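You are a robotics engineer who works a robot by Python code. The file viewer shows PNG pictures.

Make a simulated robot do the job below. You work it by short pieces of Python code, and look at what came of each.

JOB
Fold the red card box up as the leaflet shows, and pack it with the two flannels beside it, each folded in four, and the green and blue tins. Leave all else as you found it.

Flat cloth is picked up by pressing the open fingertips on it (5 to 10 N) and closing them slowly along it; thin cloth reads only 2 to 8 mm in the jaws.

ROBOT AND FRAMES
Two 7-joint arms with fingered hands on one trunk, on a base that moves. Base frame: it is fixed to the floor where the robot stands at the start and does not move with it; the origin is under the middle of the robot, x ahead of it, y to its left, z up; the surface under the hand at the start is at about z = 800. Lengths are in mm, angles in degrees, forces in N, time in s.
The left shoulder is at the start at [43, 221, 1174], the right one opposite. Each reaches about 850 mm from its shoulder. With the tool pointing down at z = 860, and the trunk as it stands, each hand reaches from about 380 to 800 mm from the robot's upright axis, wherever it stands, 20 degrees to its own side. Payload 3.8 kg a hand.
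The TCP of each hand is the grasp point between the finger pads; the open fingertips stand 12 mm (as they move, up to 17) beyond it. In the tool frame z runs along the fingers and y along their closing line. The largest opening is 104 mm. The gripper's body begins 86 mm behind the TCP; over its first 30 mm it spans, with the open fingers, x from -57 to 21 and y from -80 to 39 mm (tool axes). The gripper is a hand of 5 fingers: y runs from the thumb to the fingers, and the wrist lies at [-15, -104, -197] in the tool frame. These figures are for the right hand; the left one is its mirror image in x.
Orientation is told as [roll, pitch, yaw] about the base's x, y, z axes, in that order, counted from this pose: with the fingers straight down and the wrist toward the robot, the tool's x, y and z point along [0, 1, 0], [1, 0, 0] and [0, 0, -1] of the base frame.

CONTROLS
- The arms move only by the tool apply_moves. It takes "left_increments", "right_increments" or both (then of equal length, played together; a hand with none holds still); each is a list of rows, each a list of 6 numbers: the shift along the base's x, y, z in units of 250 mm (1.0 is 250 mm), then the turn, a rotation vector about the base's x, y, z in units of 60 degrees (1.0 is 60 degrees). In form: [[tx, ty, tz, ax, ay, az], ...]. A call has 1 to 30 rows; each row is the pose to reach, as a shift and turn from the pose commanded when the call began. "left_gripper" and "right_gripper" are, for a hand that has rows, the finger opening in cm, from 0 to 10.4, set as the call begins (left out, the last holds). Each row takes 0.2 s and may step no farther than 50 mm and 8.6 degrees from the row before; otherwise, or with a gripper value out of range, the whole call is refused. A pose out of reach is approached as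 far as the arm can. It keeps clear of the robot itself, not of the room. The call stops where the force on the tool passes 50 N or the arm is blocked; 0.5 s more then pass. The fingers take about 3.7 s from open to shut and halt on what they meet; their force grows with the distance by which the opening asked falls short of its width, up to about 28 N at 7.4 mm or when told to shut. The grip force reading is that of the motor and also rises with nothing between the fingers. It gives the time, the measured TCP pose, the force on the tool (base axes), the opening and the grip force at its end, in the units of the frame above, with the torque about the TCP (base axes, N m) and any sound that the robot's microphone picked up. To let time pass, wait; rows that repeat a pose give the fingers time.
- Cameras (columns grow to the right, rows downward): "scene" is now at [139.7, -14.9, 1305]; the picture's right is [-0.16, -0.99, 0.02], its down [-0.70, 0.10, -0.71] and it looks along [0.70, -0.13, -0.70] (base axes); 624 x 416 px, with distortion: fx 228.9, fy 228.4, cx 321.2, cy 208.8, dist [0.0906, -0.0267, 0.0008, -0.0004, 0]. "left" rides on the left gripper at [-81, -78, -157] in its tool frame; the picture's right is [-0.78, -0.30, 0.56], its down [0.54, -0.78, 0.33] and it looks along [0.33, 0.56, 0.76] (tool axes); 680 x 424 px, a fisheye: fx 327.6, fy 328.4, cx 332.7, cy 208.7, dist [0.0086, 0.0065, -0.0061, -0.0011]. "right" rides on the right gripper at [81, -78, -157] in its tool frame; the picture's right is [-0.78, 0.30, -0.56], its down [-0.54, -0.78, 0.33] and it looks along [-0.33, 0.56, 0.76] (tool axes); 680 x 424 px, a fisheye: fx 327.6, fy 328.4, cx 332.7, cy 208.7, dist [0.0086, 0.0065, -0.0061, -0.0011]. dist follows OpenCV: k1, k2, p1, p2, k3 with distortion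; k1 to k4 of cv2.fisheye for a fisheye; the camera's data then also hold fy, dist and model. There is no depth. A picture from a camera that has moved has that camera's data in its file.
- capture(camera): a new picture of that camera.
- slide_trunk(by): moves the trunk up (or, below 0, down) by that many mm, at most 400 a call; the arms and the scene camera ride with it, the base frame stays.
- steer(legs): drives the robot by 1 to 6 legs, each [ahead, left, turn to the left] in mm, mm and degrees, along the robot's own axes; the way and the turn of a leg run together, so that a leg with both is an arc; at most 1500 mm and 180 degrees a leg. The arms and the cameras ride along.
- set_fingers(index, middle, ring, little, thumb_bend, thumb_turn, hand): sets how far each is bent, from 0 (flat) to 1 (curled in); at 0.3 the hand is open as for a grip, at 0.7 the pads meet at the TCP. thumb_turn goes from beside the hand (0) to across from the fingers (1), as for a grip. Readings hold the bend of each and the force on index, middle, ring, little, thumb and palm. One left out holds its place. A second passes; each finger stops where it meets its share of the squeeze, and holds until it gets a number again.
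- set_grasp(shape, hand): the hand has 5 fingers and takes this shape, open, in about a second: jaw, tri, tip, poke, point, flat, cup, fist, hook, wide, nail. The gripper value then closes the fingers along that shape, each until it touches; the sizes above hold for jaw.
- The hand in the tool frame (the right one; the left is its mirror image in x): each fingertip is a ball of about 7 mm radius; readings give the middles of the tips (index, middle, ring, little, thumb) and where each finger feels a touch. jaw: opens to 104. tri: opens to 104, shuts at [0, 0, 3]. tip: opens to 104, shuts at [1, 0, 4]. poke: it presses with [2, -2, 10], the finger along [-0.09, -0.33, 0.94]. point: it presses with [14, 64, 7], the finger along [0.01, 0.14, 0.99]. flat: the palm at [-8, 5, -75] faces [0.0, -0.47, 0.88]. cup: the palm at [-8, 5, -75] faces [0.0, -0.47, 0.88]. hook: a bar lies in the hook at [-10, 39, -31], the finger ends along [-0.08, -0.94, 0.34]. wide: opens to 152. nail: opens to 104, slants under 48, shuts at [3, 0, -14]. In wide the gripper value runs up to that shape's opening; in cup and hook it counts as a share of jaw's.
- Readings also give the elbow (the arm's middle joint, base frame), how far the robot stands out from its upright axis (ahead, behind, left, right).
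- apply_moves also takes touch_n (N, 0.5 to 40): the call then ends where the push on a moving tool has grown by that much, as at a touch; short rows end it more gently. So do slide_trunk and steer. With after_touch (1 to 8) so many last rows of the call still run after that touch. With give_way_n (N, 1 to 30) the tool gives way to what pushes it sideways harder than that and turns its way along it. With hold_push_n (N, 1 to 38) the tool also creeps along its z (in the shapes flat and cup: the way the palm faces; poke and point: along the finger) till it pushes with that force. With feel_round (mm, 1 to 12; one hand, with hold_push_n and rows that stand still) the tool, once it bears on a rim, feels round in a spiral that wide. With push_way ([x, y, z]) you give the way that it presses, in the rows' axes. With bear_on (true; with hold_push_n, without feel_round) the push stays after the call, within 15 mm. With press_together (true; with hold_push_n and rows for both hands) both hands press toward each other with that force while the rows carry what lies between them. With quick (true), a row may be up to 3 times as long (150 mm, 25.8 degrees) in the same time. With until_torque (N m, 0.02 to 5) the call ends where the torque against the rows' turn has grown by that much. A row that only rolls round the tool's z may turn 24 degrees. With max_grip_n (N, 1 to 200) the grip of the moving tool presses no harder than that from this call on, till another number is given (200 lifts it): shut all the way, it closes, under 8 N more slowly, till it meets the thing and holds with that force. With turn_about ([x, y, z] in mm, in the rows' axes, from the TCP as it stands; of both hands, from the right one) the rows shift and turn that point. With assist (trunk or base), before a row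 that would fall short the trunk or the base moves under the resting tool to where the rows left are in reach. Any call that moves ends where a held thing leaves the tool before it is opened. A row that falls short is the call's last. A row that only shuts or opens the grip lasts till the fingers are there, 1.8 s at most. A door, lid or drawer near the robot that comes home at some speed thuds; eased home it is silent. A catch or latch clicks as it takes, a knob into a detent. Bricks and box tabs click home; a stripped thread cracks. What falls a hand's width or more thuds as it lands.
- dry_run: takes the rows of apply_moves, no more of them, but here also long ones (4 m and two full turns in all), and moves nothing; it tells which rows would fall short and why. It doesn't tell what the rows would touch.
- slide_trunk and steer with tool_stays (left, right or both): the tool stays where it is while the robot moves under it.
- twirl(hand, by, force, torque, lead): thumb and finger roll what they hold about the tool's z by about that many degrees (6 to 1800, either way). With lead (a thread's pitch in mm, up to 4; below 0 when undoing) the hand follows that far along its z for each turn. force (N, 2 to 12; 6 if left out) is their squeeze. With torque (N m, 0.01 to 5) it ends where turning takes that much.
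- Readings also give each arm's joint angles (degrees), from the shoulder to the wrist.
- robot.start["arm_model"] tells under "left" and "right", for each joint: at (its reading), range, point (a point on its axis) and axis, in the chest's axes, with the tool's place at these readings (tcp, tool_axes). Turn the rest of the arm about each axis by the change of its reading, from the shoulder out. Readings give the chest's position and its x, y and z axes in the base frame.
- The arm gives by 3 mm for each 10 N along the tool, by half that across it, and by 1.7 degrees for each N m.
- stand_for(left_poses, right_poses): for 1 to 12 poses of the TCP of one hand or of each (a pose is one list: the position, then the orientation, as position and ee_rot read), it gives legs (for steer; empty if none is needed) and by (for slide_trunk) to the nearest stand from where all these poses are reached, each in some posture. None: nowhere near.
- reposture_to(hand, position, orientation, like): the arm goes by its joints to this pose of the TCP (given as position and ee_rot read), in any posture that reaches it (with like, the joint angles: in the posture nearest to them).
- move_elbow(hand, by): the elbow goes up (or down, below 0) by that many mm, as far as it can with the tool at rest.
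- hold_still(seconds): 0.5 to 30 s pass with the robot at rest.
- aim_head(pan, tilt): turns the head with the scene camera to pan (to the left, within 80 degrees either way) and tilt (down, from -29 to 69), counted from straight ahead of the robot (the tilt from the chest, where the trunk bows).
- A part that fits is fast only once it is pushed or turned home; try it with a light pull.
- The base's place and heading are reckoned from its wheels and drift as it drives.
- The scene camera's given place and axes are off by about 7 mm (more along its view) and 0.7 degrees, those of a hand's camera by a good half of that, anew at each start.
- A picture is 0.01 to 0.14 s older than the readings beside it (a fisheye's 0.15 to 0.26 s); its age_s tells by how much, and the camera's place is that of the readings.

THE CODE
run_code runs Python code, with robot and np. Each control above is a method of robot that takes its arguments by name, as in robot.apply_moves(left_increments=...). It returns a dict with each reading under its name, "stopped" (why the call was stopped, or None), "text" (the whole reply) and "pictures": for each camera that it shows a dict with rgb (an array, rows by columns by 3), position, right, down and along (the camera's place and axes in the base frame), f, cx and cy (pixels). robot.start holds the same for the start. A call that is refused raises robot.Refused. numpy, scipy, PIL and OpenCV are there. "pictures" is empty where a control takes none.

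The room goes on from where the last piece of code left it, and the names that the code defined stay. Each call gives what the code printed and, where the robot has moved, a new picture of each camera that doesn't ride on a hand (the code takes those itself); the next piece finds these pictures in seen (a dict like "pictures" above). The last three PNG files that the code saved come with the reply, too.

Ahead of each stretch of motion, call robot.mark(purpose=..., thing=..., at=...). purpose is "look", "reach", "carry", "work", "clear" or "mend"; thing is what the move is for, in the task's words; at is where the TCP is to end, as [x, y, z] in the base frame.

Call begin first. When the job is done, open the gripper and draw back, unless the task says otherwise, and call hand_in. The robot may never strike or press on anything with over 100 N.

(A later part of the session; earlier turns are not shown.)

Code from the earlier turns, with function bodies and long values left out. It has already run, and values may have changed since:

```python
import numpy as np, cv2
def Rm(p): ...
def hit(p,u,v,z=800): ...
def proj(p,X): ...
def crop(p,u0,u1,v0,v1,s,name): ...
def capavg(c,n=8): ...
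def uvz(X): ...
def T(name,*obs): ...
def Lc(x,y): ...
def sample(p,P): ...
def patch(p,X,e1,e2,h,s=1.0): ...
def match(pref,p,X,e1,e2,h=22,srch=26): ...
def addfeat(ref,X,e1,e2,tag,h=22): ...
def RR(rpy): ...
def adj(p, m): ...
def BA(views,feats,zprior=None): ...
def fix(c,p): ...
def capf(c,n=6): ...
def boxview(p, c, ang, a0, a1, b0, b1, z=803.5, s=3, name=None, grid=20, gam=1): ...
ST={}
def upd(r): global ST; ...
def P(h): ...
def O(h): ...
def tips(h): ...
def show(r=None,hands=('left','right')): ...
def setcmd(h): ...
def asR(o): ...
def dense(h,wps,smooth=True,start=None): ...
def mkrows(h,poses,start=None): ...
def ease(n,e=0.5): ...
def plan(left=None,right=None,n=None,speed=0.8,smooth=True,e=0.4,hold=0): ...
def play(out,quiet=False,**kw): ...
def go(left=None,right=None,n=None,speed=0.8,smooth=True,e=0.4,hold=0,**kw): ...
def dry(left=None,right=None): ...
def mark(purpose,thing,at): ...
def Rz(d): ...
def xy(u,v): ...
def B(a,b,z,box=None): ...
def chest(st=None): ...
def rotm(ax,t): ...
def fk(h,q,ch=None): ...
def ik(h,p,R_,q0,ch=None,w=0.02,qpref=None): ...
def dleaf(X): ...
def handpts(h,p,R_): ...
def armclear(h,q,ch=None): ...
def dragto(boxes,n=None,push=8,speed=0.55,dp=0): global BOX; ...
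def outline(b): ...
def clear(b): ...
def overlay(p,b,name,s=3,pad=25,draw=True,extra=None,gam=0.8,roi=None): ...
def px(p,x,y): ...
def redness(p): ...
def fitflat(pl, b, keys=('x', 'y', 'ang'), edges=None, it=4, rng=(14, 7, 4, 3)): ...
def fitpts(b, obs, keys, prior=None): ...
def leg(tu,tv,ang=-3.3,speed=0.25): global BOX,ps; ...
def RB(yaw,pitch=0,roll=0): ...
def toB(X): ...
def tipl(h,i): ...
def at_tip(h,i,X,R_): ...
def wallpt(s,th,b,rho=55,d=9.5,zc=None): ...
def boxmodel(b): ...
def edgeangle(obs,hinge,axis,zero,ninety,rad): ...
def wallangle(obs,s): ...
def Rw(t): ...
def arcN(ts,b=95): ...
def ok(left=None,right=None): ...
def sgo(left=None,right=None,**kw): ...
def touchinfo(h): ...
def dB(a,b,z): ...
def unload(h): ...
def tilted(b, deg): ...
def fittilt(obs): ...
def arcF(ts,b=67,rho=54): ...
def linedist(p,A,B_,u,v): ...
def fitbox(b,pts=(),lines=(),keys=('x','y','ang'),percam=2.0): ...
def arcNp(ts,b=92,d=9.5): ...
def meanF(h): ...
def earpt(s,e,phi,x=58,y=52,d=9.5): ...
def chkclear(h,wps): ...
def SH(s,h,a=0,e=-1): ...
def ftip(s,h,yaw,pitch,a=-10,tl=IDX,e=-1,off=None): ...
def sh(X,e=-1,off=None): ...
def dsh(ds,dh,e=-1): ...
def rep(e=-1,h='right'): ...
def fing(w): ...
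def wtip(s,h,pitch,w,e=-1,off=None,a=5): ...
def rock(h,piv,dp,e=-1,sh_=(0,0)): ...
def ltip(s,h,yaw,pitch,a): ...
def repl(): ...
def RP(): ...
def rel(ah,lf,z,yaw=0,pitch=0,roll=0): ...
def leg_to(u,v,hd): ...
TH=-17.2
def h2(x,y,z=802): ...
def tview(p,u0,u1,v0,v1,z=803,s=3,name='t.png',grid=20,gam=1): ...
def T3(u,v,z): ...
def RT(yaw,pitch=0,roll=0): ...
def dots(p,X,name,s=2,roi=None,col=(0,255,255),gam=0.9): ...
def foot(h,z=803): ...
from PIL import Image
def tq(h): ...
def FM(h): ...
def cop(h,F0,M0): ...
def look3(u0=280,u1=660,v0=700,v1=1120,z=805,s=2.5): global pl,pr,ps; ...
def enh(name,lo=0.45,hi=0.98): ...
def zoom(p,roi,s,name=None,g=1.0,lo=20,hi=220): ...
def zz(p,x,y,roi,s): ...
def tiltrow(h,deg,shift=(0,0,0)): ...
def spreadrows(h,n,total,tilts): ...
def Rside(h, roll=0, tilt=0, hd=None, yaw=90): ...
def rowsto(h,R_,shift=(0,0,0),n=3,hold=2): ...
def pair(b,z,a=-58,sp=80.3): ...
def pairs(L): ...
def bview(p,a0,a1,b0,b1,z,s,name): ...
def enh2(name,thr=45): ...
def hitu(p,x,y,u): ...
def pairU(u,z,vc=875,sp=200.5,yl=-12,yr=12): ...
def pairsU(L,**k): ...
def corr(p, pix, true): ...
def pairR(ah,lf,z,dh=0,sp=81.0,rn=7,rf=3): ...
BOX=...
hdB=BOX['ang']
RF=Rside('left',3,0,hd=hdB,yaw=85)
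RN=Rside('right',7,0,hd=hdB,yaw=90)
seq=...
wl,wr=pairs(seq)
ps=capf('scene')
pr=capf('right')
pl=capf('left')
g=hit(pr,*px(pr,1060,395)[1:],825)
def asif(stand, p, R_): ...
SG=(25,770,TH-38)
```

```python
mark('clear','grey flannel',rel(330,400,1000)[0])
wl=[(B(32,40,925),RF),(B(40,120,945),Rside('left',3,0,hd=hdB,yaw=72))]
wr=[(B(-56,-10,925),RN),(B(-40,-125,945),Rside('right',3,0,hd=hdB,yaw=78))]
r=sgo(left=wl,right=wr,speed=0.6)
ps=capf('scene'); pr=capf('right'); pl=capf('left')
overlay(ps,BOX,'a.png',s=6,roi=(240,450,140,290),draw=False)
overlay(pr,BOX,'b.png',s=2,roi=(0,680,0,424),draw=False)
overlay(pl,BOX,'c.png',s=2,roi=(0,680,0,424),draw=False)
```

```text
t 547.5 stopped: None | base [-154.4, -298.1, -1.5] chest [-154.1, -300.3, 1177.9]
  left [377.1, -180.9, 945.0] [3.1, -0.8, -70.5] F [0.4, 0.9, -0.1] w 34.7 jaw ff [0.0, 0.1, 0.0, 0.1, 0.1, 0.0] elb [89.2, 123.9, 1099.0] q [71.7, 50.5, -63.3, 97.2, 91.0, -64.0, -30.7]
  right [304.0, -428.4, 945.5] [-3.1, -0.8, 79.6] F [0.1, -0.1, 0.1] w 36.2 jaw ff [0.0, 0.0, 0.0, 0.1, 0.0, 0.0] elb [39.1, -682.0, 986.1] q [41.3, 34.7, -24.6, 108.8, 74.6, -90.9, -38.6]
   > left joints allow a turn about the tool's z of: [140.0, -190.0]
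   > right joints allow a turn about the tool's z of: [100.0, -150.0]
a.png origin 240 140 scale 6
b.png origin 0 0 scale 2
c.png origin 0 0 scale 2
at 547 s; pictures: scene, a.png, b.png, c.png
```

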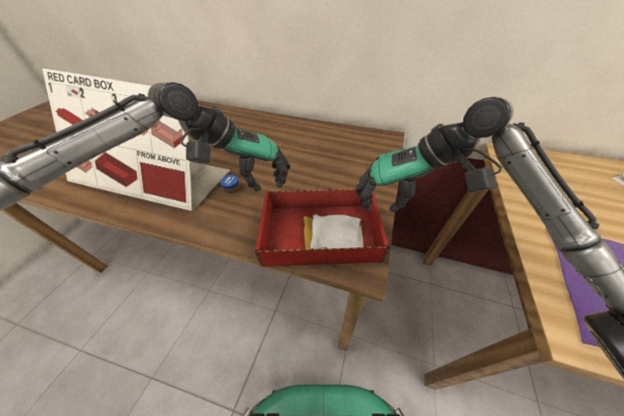

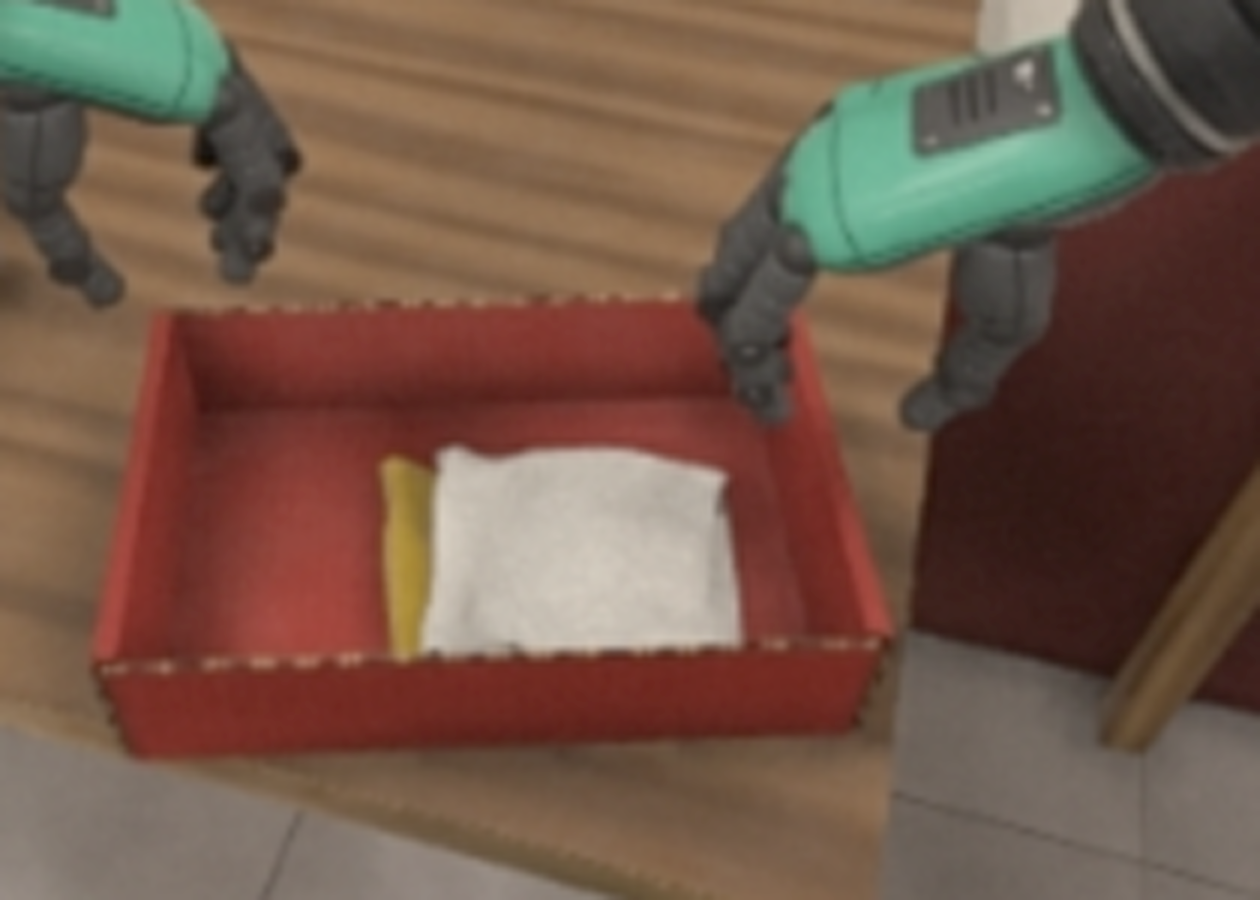

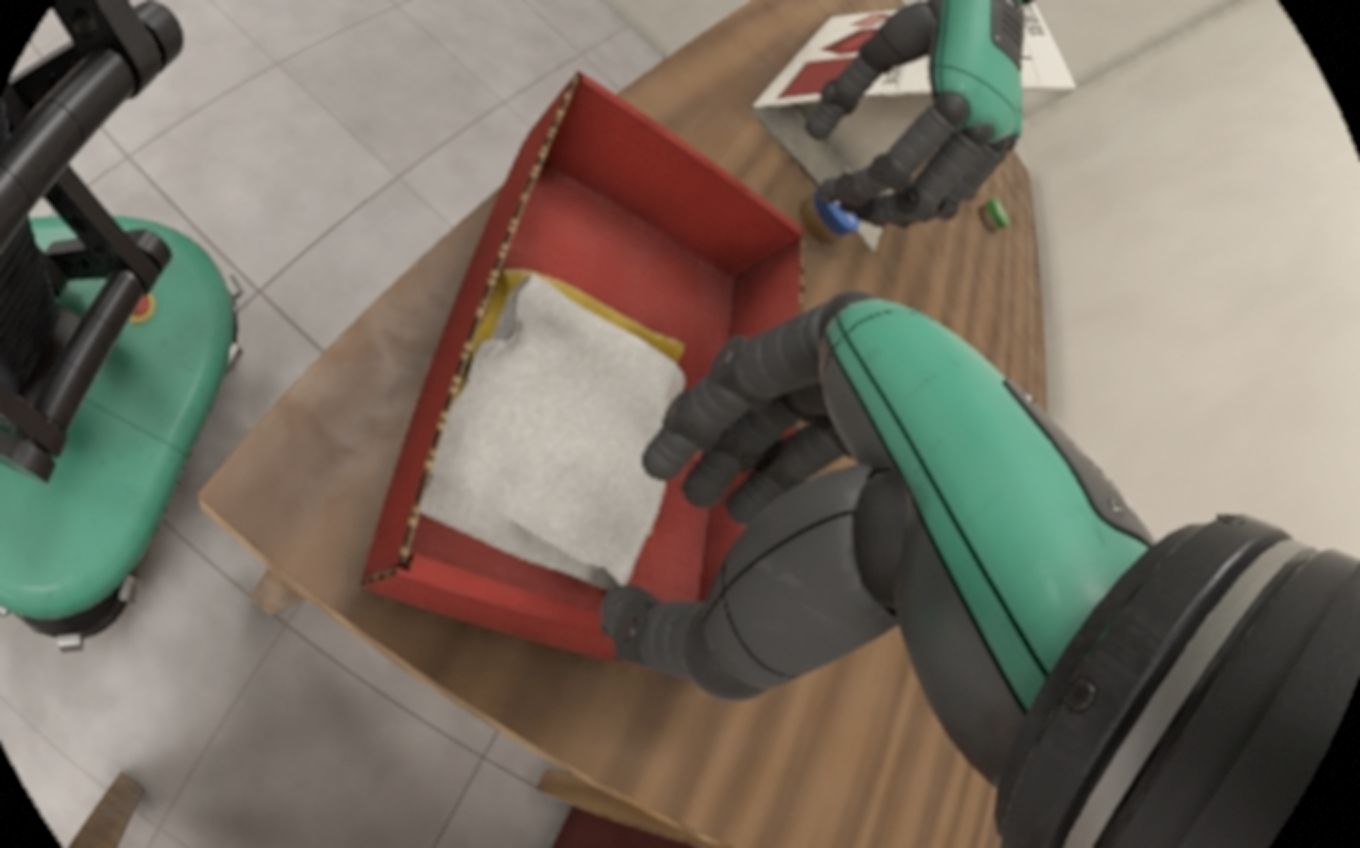

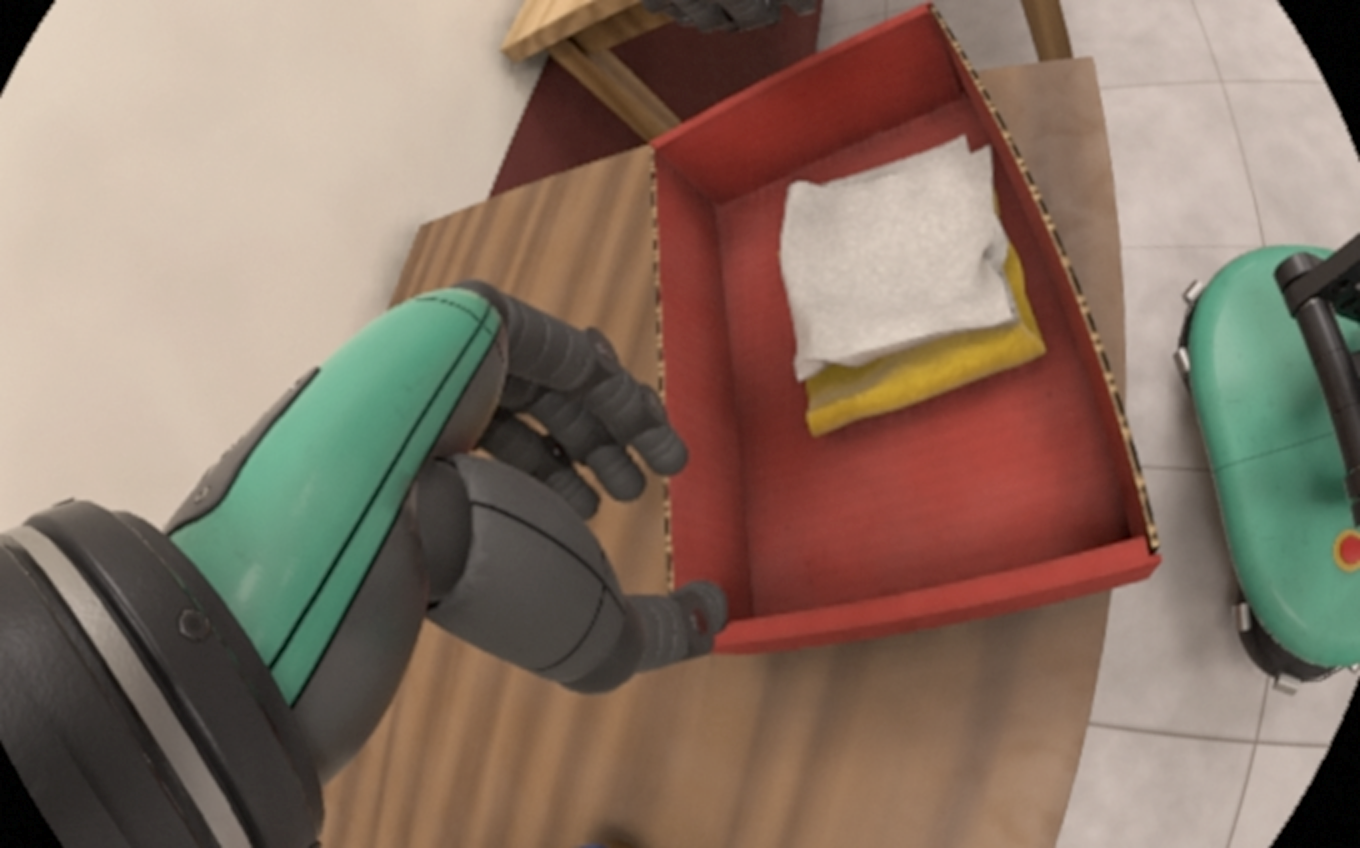

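```python
pl=capf('left',14); pr=capf('right',14)
zoom(pl,(375,540,55,230),7,'a.png')
zoom(pr,(195,355,125,305),7,'b.png')
bview(pl,-100,100,-150,150,818,4,'c.png')
```

```text
at 547 s; pictures: a.png, b.png, c.png
```

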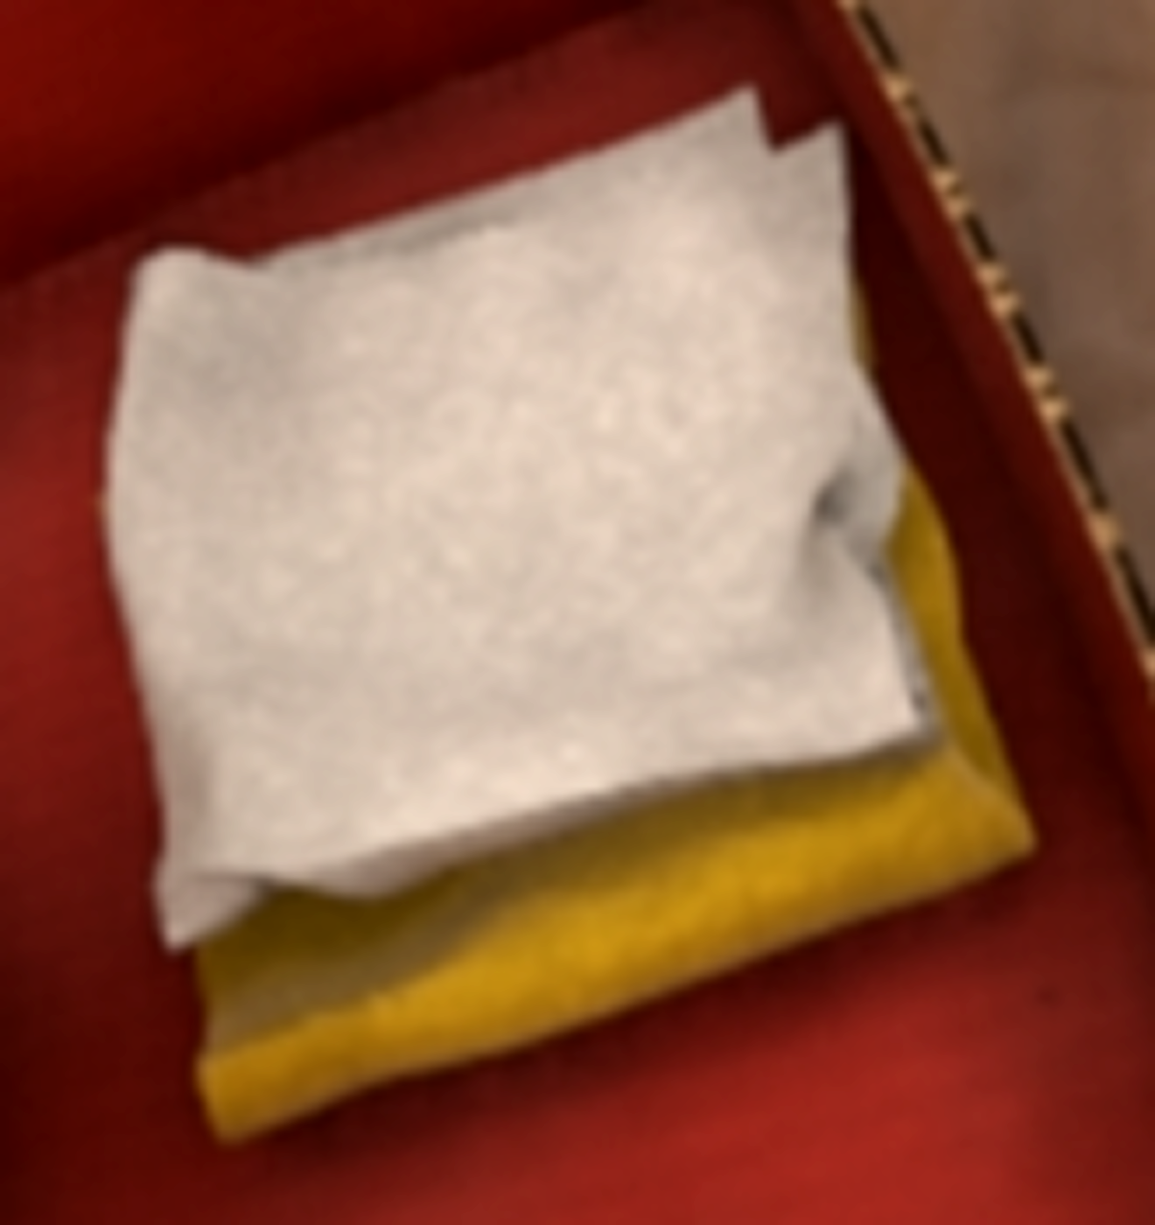

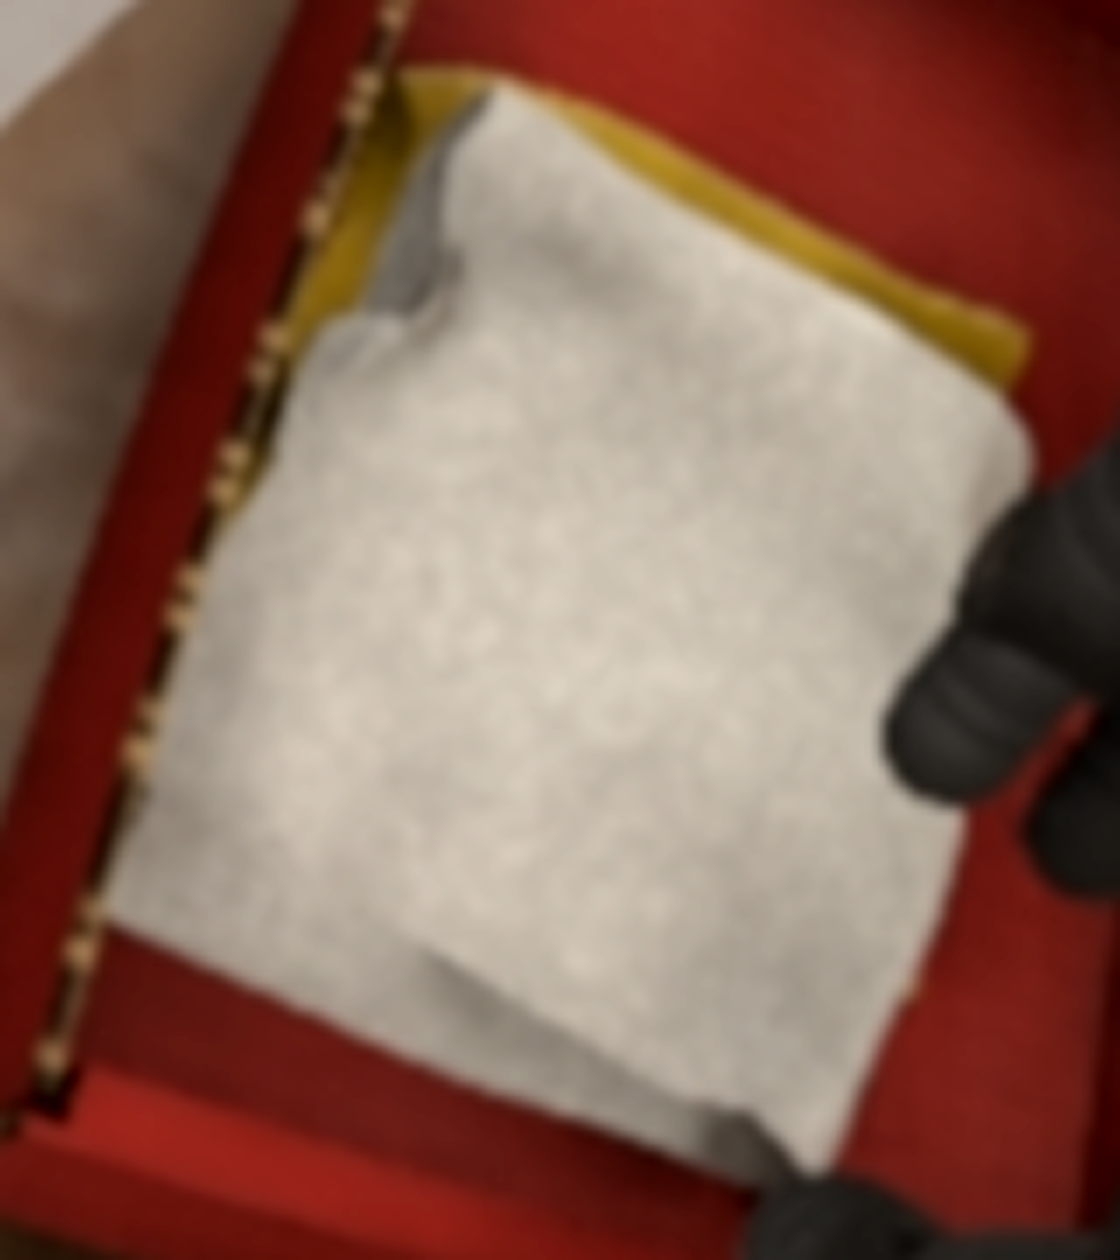

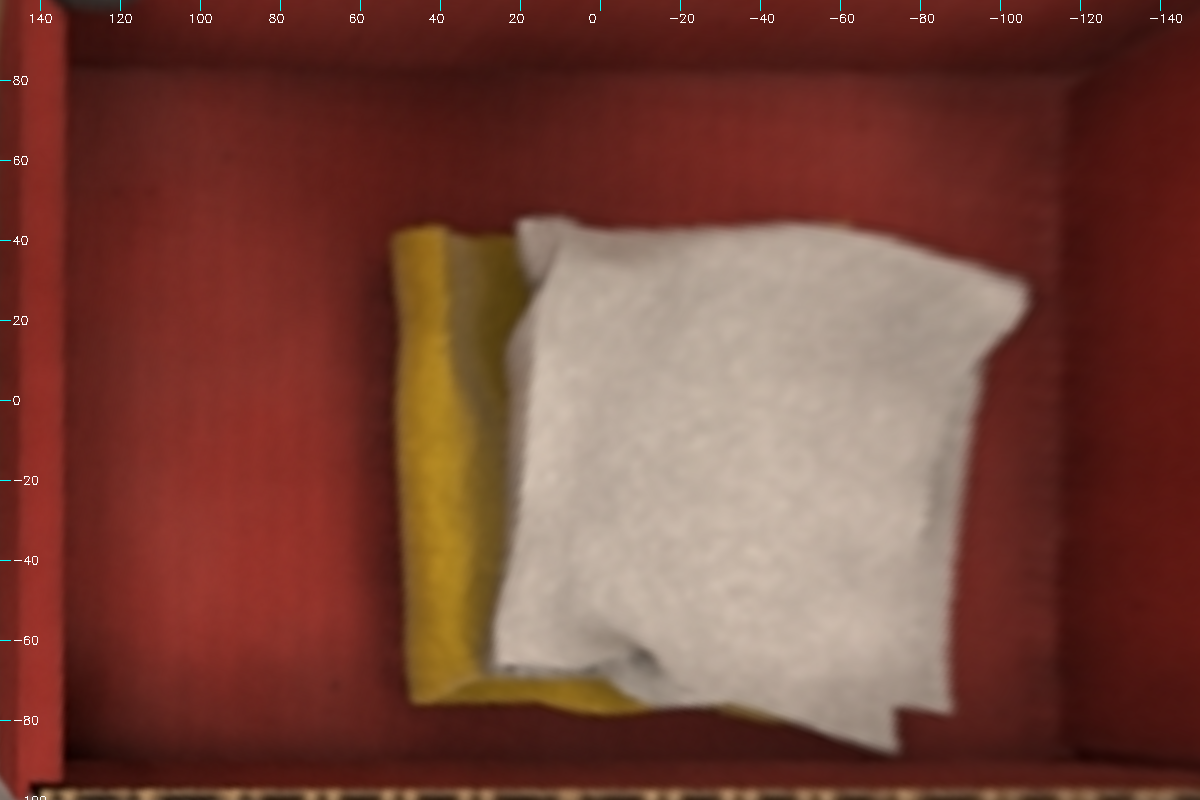

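```python
ps=capf('scene',16)
def toolview(p,h,x0,name,s=7,yr=(-110,90),zr=(-130,25)):
    Y,Zz=np.meshgrid(np.arange(yr[0],yr[1],1/s),np.arange(zr[0],zr[1],1/s))
    X=np.stack([np.full_like(Y,x0),Y,Zz],-1).reshape(-1,3)@O(h).T+P(h)
    uv=proj(p,X).reshape(*Y.shape,2).astype(np.float32)
    im=cv2.remap(p['rgb'],uv[...,0],uv[...,1],cv2.INTER_CUBIC); im=(255*(im/255.)**0.7).astype(np.uint8).copy()
    for y in range(yr[0],yr[1],10):
        cv2.line(im,(int((y-yr[0])*s),0),(int((y-yr[0])*s),im.shape[0]),(0,255,255) if y%50==0 else (120,200,200),1); cv2.putText(im,str(y),(int((y-yr[0])*s)+2,14),0,0.45,(255,255,255),1)
    for z in range(zr[0],zr[1],10):
        cv2.line(im,(0,int((z-zr[0])*s)),(im.shape[1],int((z-zr[0])*s)),(0,255,255) if z%50==0 else (120,200,200),1); cv2.putText(im,str(z),(2,int((z-zr[0])*s)-2),0,0.45,(255,255,255),1)
    Image.fromarray(im).save(name)
toolview(ps,'left',0,'a.png'); toolview(ps,'right',0,'b.png')
zoom(ps,(205,255,160,205),20,'c.png')
```

```text
at 547 s; pictures: a.png, b.png, c.png
```

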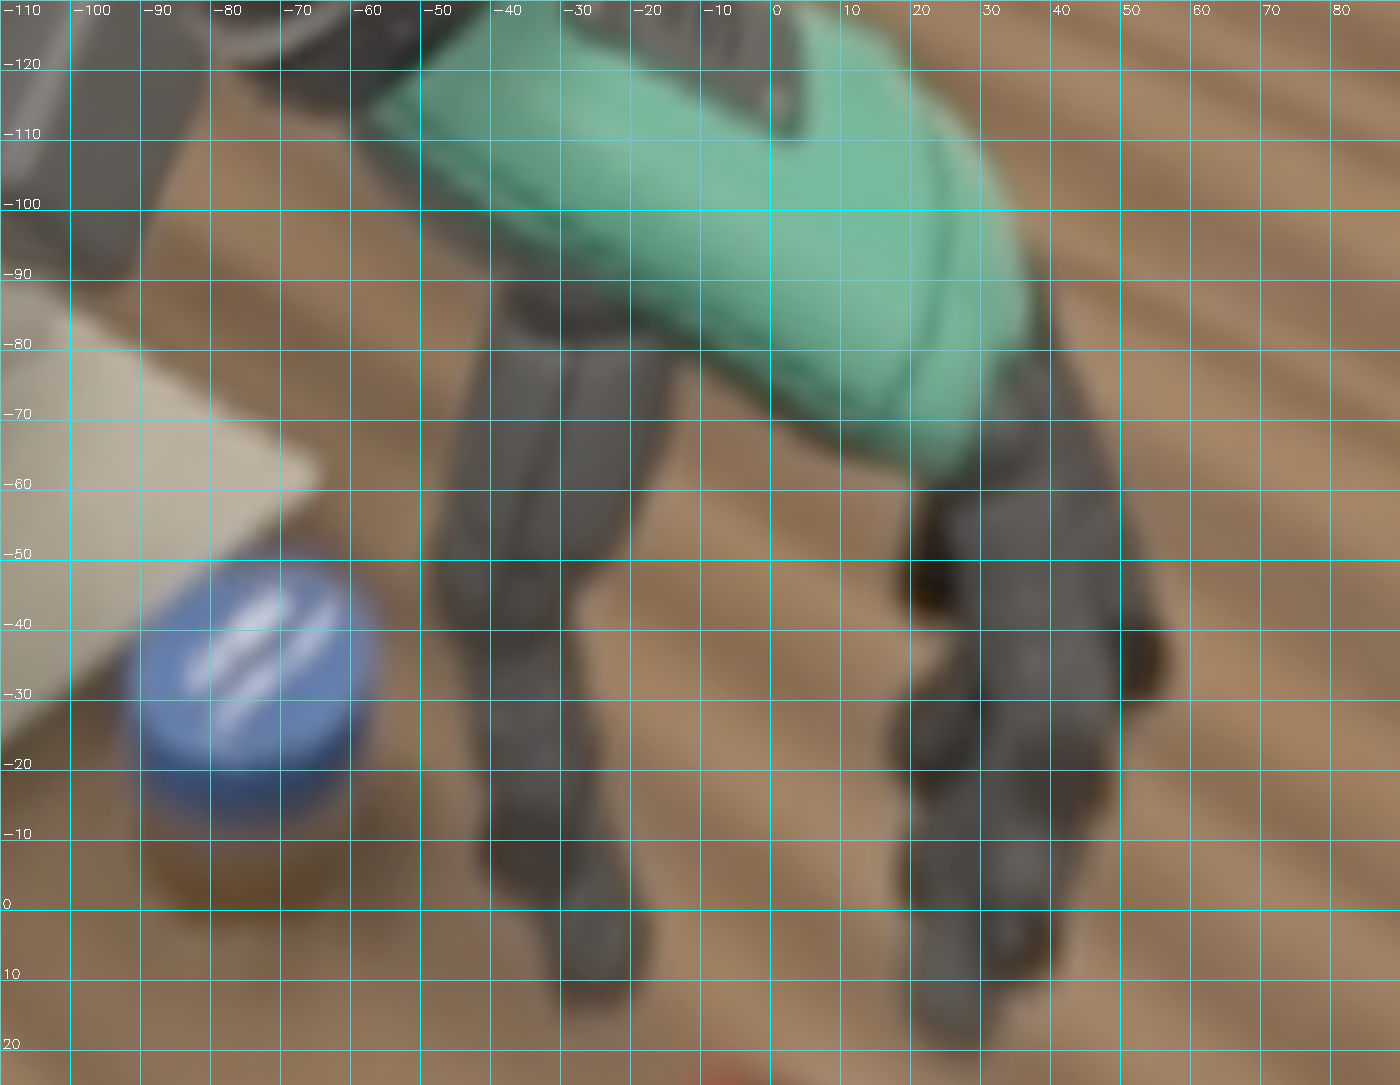

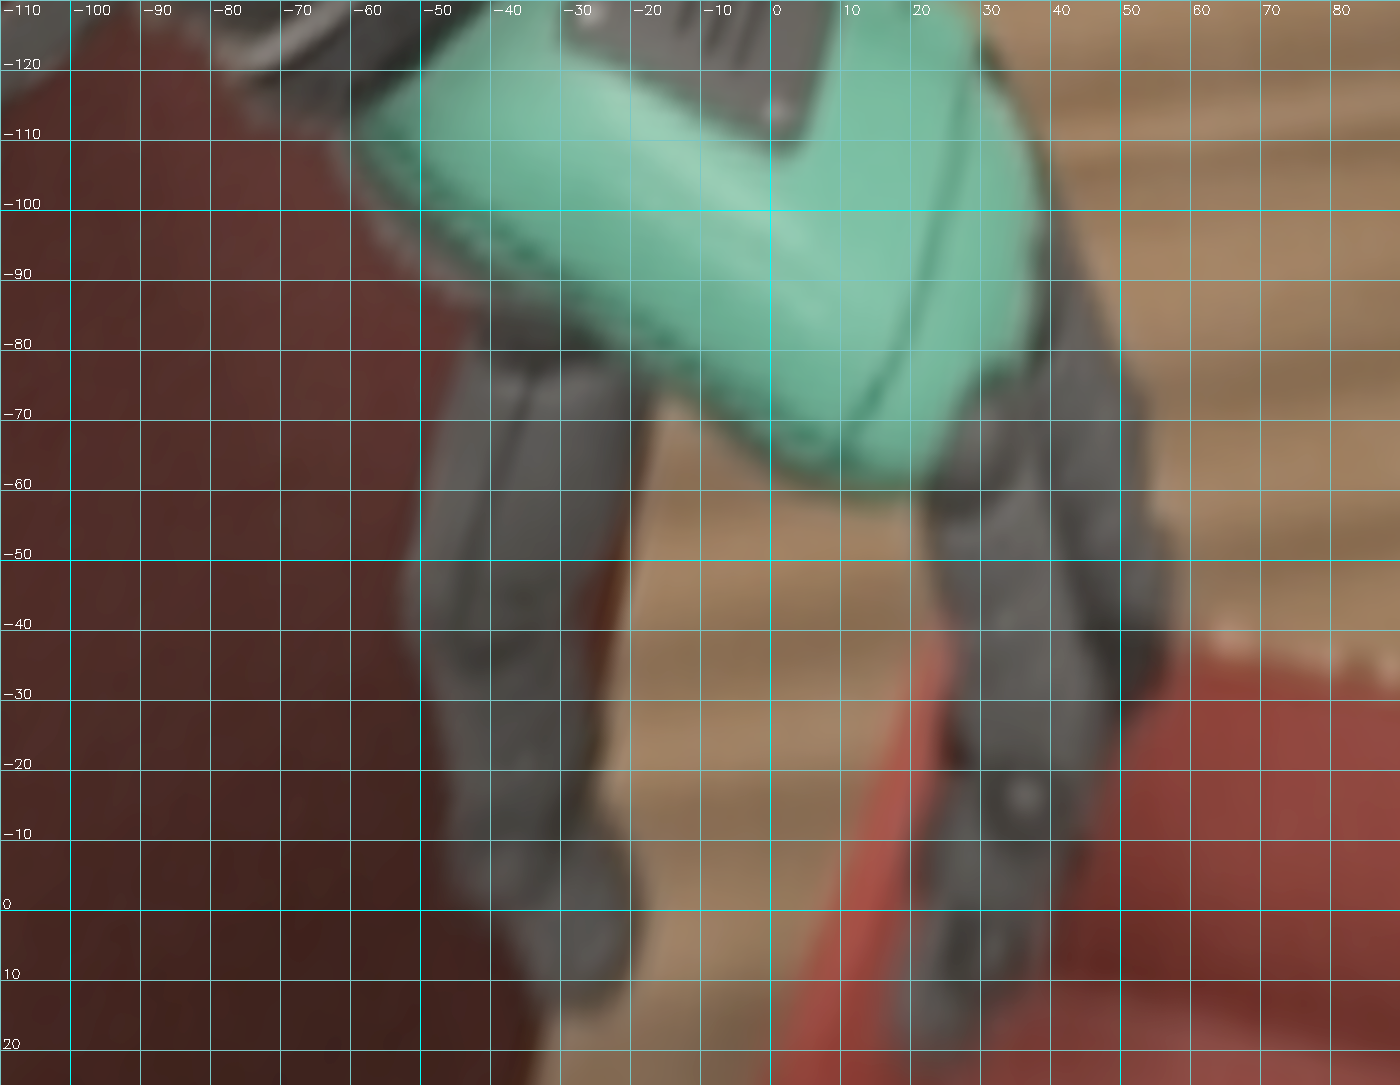

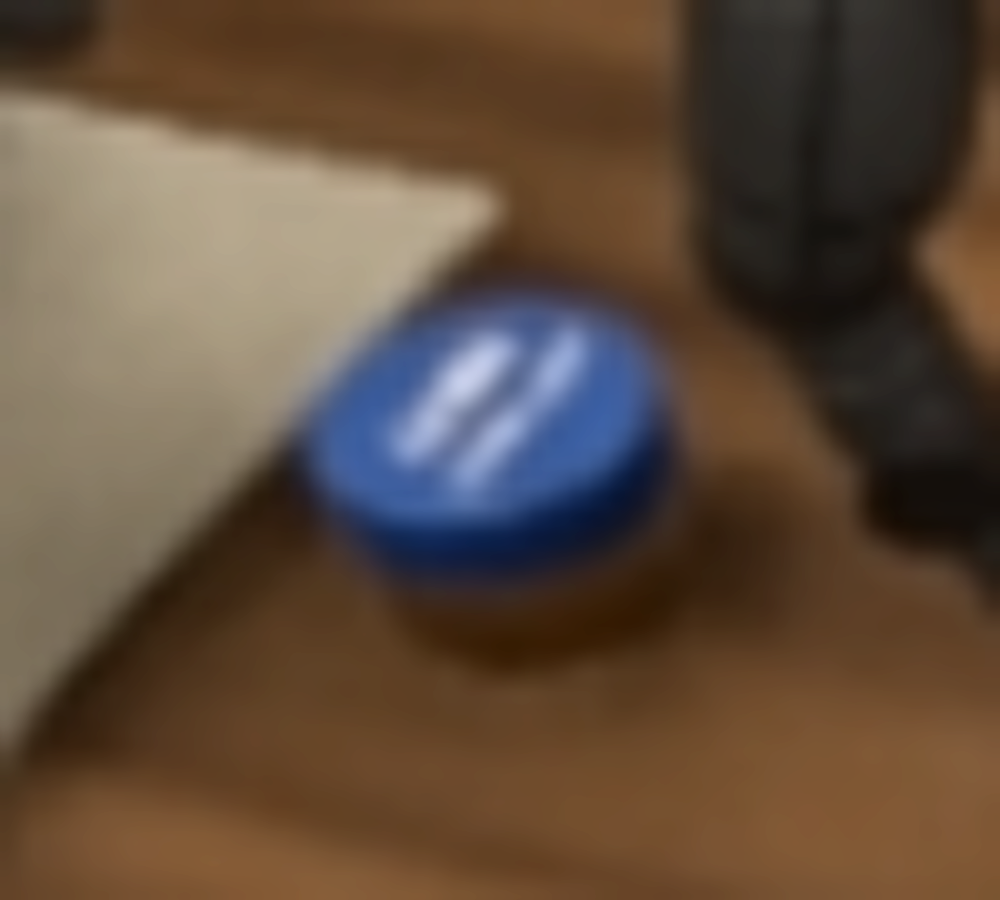

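```python
def circ(pts):
    A=np.c_[2*pts[:,:2],np.ones(len(pts))]; s=np.linalg.lstsq(A,(pts[:,:2]**2).sum(1),rcond=None)[0]
    return s[:2],np.sqrt(s[2]+s[0]**2+s[1]**2)
e=[(303,450),(345,365),(430,308),(530,288),(620,315),(663,385),(630,455),(550,505),(460,527),(360,505)]
for z in(830,835,840):
    pts=np.array([hit(ps,205+(x+.5)/20-.5,160+(y+.5)/20-.5,z) for x,y in e]); c,rr=circ(pts); print(z,c,2*rr,uvz(np.array([*c,z])))
e=[(420,630),(510,668),(610,645),(680,570)]
print([np.round(uvz(hit(ps,205+(x+.5)/20-.5,160+(y+.5)/20-.5,803))) for x,y in e])
print('leaflet foot',uvz(hit(ps,205+500/20,160+200/20,804)),uvz(hit(ps,205+10/20,160+760/20,804)))
zoom(pr,(385,445,85,130),18,'a.png'); zoom(pr,(480,515,90,125),24,'b.png')
```

```text
830 [522.69 -25.69] 52.85497252604506 [506.9 130.  830. ]
835 [516.96 -28.56] 52.2961069482965 [502.3 125.6 835. ]
840 [511.24 -31.43] 51.73724137056275 [497.7 121.2 840. ]
[array([483., 136., 803.]), array([479., 119., 803.]), array([488., 107., 803.]), array([506., 106., 803.])]
leaflet foot [575.9 175.5 804. ] [439.4 174.9 804. ]
at 547 s; pictures: a.png, b.png
```

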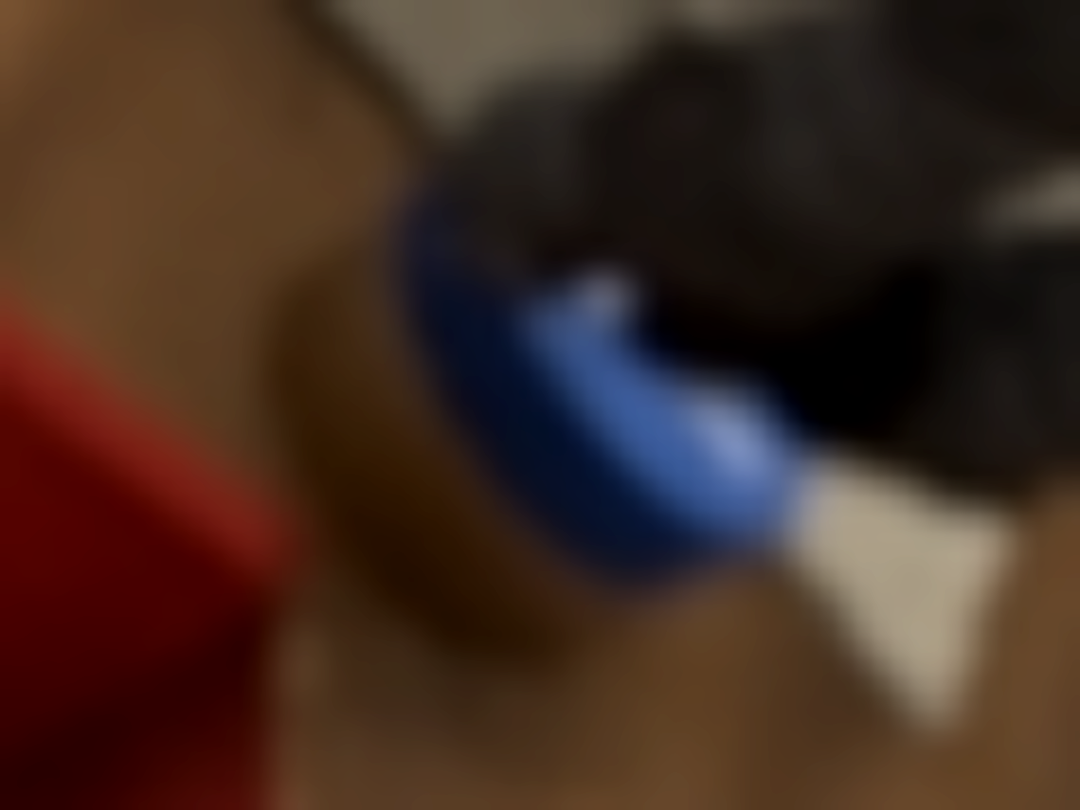

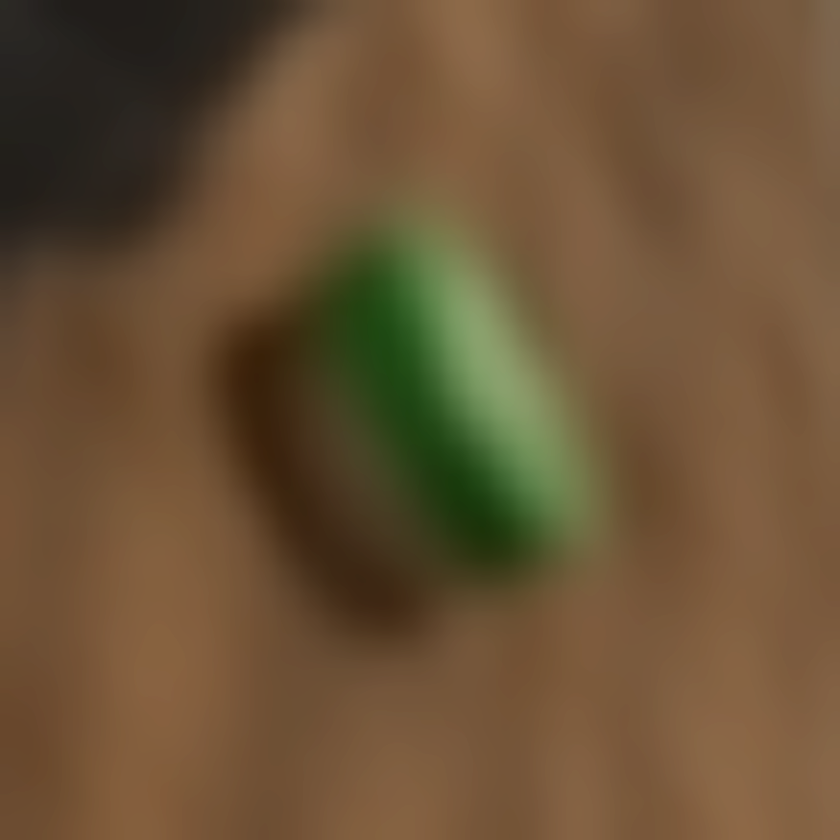

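```python
TL=rel(340,390,985,5); TR=rel(390,-250,985,20)
wl=[(rel(470,250,970)[0],rel(0,0,0,-35)[1]),TL]; wr=[TR]
print(ok(wl,wr)); chkclear('left',wl)
def arcposes(leg,n=12):
    o,h0=RP(); out=[]
    for t in np.linspace(0,1,n):
        th=np.radians(leg[2]*t)
        V=np.eye(2) if abs(th)<1e-5 else np.array([[np.sin(th),-(1-np.cos(th))],[1-np.cos(th),np.sin(th)]])/th
        d=V@(np.array(leg[:2])*t); out.append((o+Rz(h0)@np.array([*d,0]),h0+leg[2]*t))
    return out
def arcclear(leg,poses):
    o,h0=RP()
    for o2,h2 in arcposes(leg):
        Q=Rz(h2-h0); res=[]
        for h,(p,R_) in poses.items():
            X,r_=handpts(h,o2+Q@(p-o),Q@R_); res.append(round(float((dleaf(X)-r_).min())))
        print(np.round(uvz(o2)[:2]),round(h2-TH),res)
leg=leg_to(*SG); print(leg); arcclear(leg,{'left':TL,'right':TR})
```

```text
True
leaflet clearance [(134, 282), (211, 428)]
[-134.93069230758704, 1137.1302520235224, -53.7]
[ -59. -330.] 16 [211, 594]
[ -95. -233.] 11 [205, 543]
[-122. -132.] 6 [195, 492]
[-141.  -30.] 1 [179, 440]
[-150.   74.] -4 [158, 390]
[-151.  178.] -9 [132, 341]
[-143.  282.] -14 [101, 296]
[-127.  384.] -18 [77, 257]
[-101.  485.] -23 [88, 227]
[-67. 584.] -28 [126, 210]
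[-25. 679.] -33 [176, 205]
[ 25. 770.] -38 [227, 196]
at 547 s; pictures: scene
```

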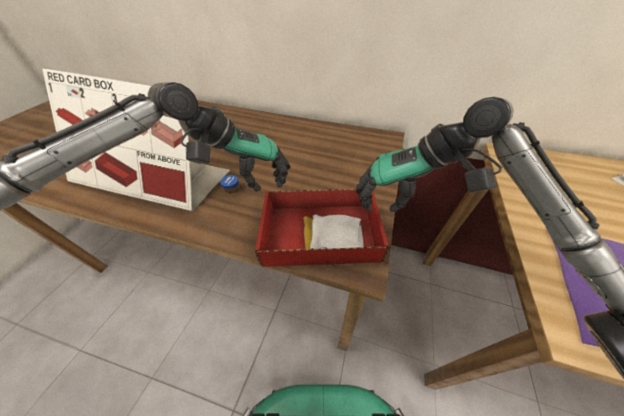

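```python
TL=rel(335,370,990,5); TR=rel(390,-250,985,20)
wl=[(rel(470,250,970)[0],rel(0,0,0,-35)[1]),TL]; wr=[TR]
mark('reach','green tin',T3(800,600,822))
r=sgo(left=wl,right=wr,speed=0.9,left_gripper=7.6,right_gripper=7.2)
r=upd(robot.steer(legs=[leg_to(*SG)])); show(r); setcmd('left'); setcmd('right')
r=upd(robot.aim_head(pan=25,tilt=35))
print(uvz(RP()[0]),RP()[1]-TH)
ps=capf('scene',10); pl=capf('left',8)
overlay(ps,BOX,'a.png',s=2,roi=(0,624,0,416),draw=False)
overlay(pl,BOX,'b.png',s=2,roi=(0,680,0,424),draw=False)
```

```text
DRY left hand would fall short: row 2 (row 2: joint 4 at its end (1 is at the shoulder); short by 8.0 mm and 2.0 degrees; the last pose is in reach with the trunk moved by 50.0 mm; with assist the robot looks for a place from which the rows are in reach)
left fingertips at the last pose, as now bent (base frame): [[214.0, 58.0, 986.0], [213.0, 75.0, 986.0], [212.0, 91.0, 990.0], [213.0, 106.0, 1002.0], [165.0, 61.0, 987.0]]
Traceback (most recent call last):
  File "code223", line 4, in <module>
    r=sgo(left=wl,right=wr,speed=0.9,left_gripper=7.6,right_gripper=7.2)
  File "code44", line 15, in sgo
    assert ok(left,right),'dry run failed'
           ~~^^^^^^^^^^^^
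AssertionError: dry run failed
at 547 s; pictures: scene
```

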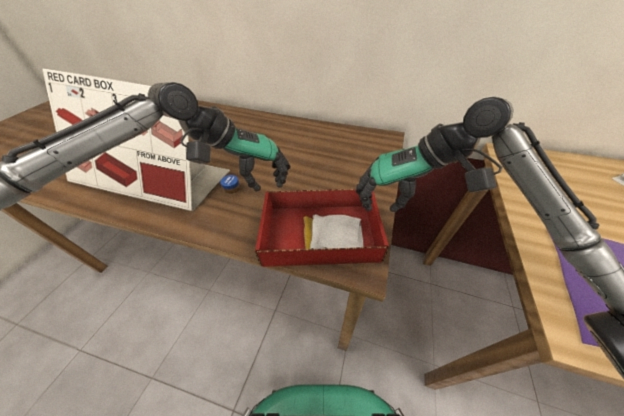

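```python
TL=rel(350,395,975,5); TR=rel(400,-250,975,20)
wl=[(rel(470,250,965)[0],rel(0,0,0,-35)[1]),TL]; wr=[TR]
leg=leg_to(*SG); arcclear(leg,{'left':TL,'right':TR})
mark('reach','green tin',T3(800,600,822))
r=sgo(left=wl,right=wr,speed=0.9,left_gripper=7.6,right_gripper=7.2)
r=upd(robot.steer(legs=[leg_to(*SG)])); show(r); setcmd('left'); setcmd('right')
r=upd(robot.aim_head(pan=25,tilt=35))
print(uvz(RP()[0]),RP()[1]-TH)
ps=capf('scene',10); pl=capf('left',8)
overlay(ps,BOX,'a.png',s=2,roi=(0,624,0,416),draw=False)
overlay(pl,BOX,'b.png',s=2,roi=(0,680,0,424),draw=False)
```

```text
[ -59. -330.] 16 [199, 590]
[ -95. -233.] 11 [193, 539]
[-122. -132.] 6 [182, 488]
[-141.  -30.] 1 [165, 436]
[-150.   74.] -4 [144, 384]
[-151.  178.] -9 [117, 335]
[-143.  282.] -14 [86, 289]
[-127.  384.] -18 [65, 248]
[-101.  485.] -23 [82, 217]
[-67. 584.] -28 [125, 198]
[-25. 679.] -33 [177, 193]
[ 25. 770.] -38 [227, 184]
t 550.1 stopped: None | base [-154.4, -298.1, -1.5] chest [-154.5, -300.3, 1178.1]
  left [205.0, 86.6, 975.4] [0.1, -0.2, 3.5] F [-0.1, 0.4, -0.1] w 76.0 jaw ff [0.0, 0.0, 0.1, 0.0, 0.0, 0.1] elb [-207.0, 185.9, 1249.0] q [65.9, 121.4, -67.2, 139.6, 75.0, -43.6, 37.0]
  right [238.2, -559.8, 975.8] [-0.1, -0.3, 18.3] F [0.3, 0.0, 0.1] w 69.7 jaw ff [0.0, 0.1, 0.0, 0.0, 0.0, 0.0] elb [-91.0, -749.1, 989.8] q [8.1, 49.8, 9.4, 138.6, 56.2, -90.0, 15.0]
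   > left joints allow a turn about the tool's z of: [150.0, -80.0]
   > right joints allow a turn about the tool's z of: [60.0, -210.0]
t 557.3 stopped: None | base [238.6, 702.0, -55.1] chest [240.7, 695.3, 1178.2]
  left [765.0, 632.6, 975.2] [0.3, -0.1, -50.5] F [0.5, 0.2, -0.3] w 76.0 jaw ff [0.1, 0.0, 0.0, 0.1, 0.1, 0.0] elb [603.0, 1025.1, 1249.0] q [65.8, 121.2, -67.1, 139.5, 75.0, -43.7, 36.9]
  right [262.9, 225.4, 974.9] [-0.1, -0.2, -35.5] F [0.1, -0.1, 0.2] w 69.7 jaw ff [0.0, 0.0, 0.0, 0.0, 0.1, 0.1] elb [-83.8, 380.0, 989.9] q [8.2, 49.8, 9.2, 138.6, 56.1, -90.0, 15.0]
   > cut short: leg 1
[ 20.4 741.3   0. ] -37.900000000000006
a.png origin 0 0 scale 2
b.png origin 0 0 scale 2
at 559 s; pictures: scene, a.png, b.png
```

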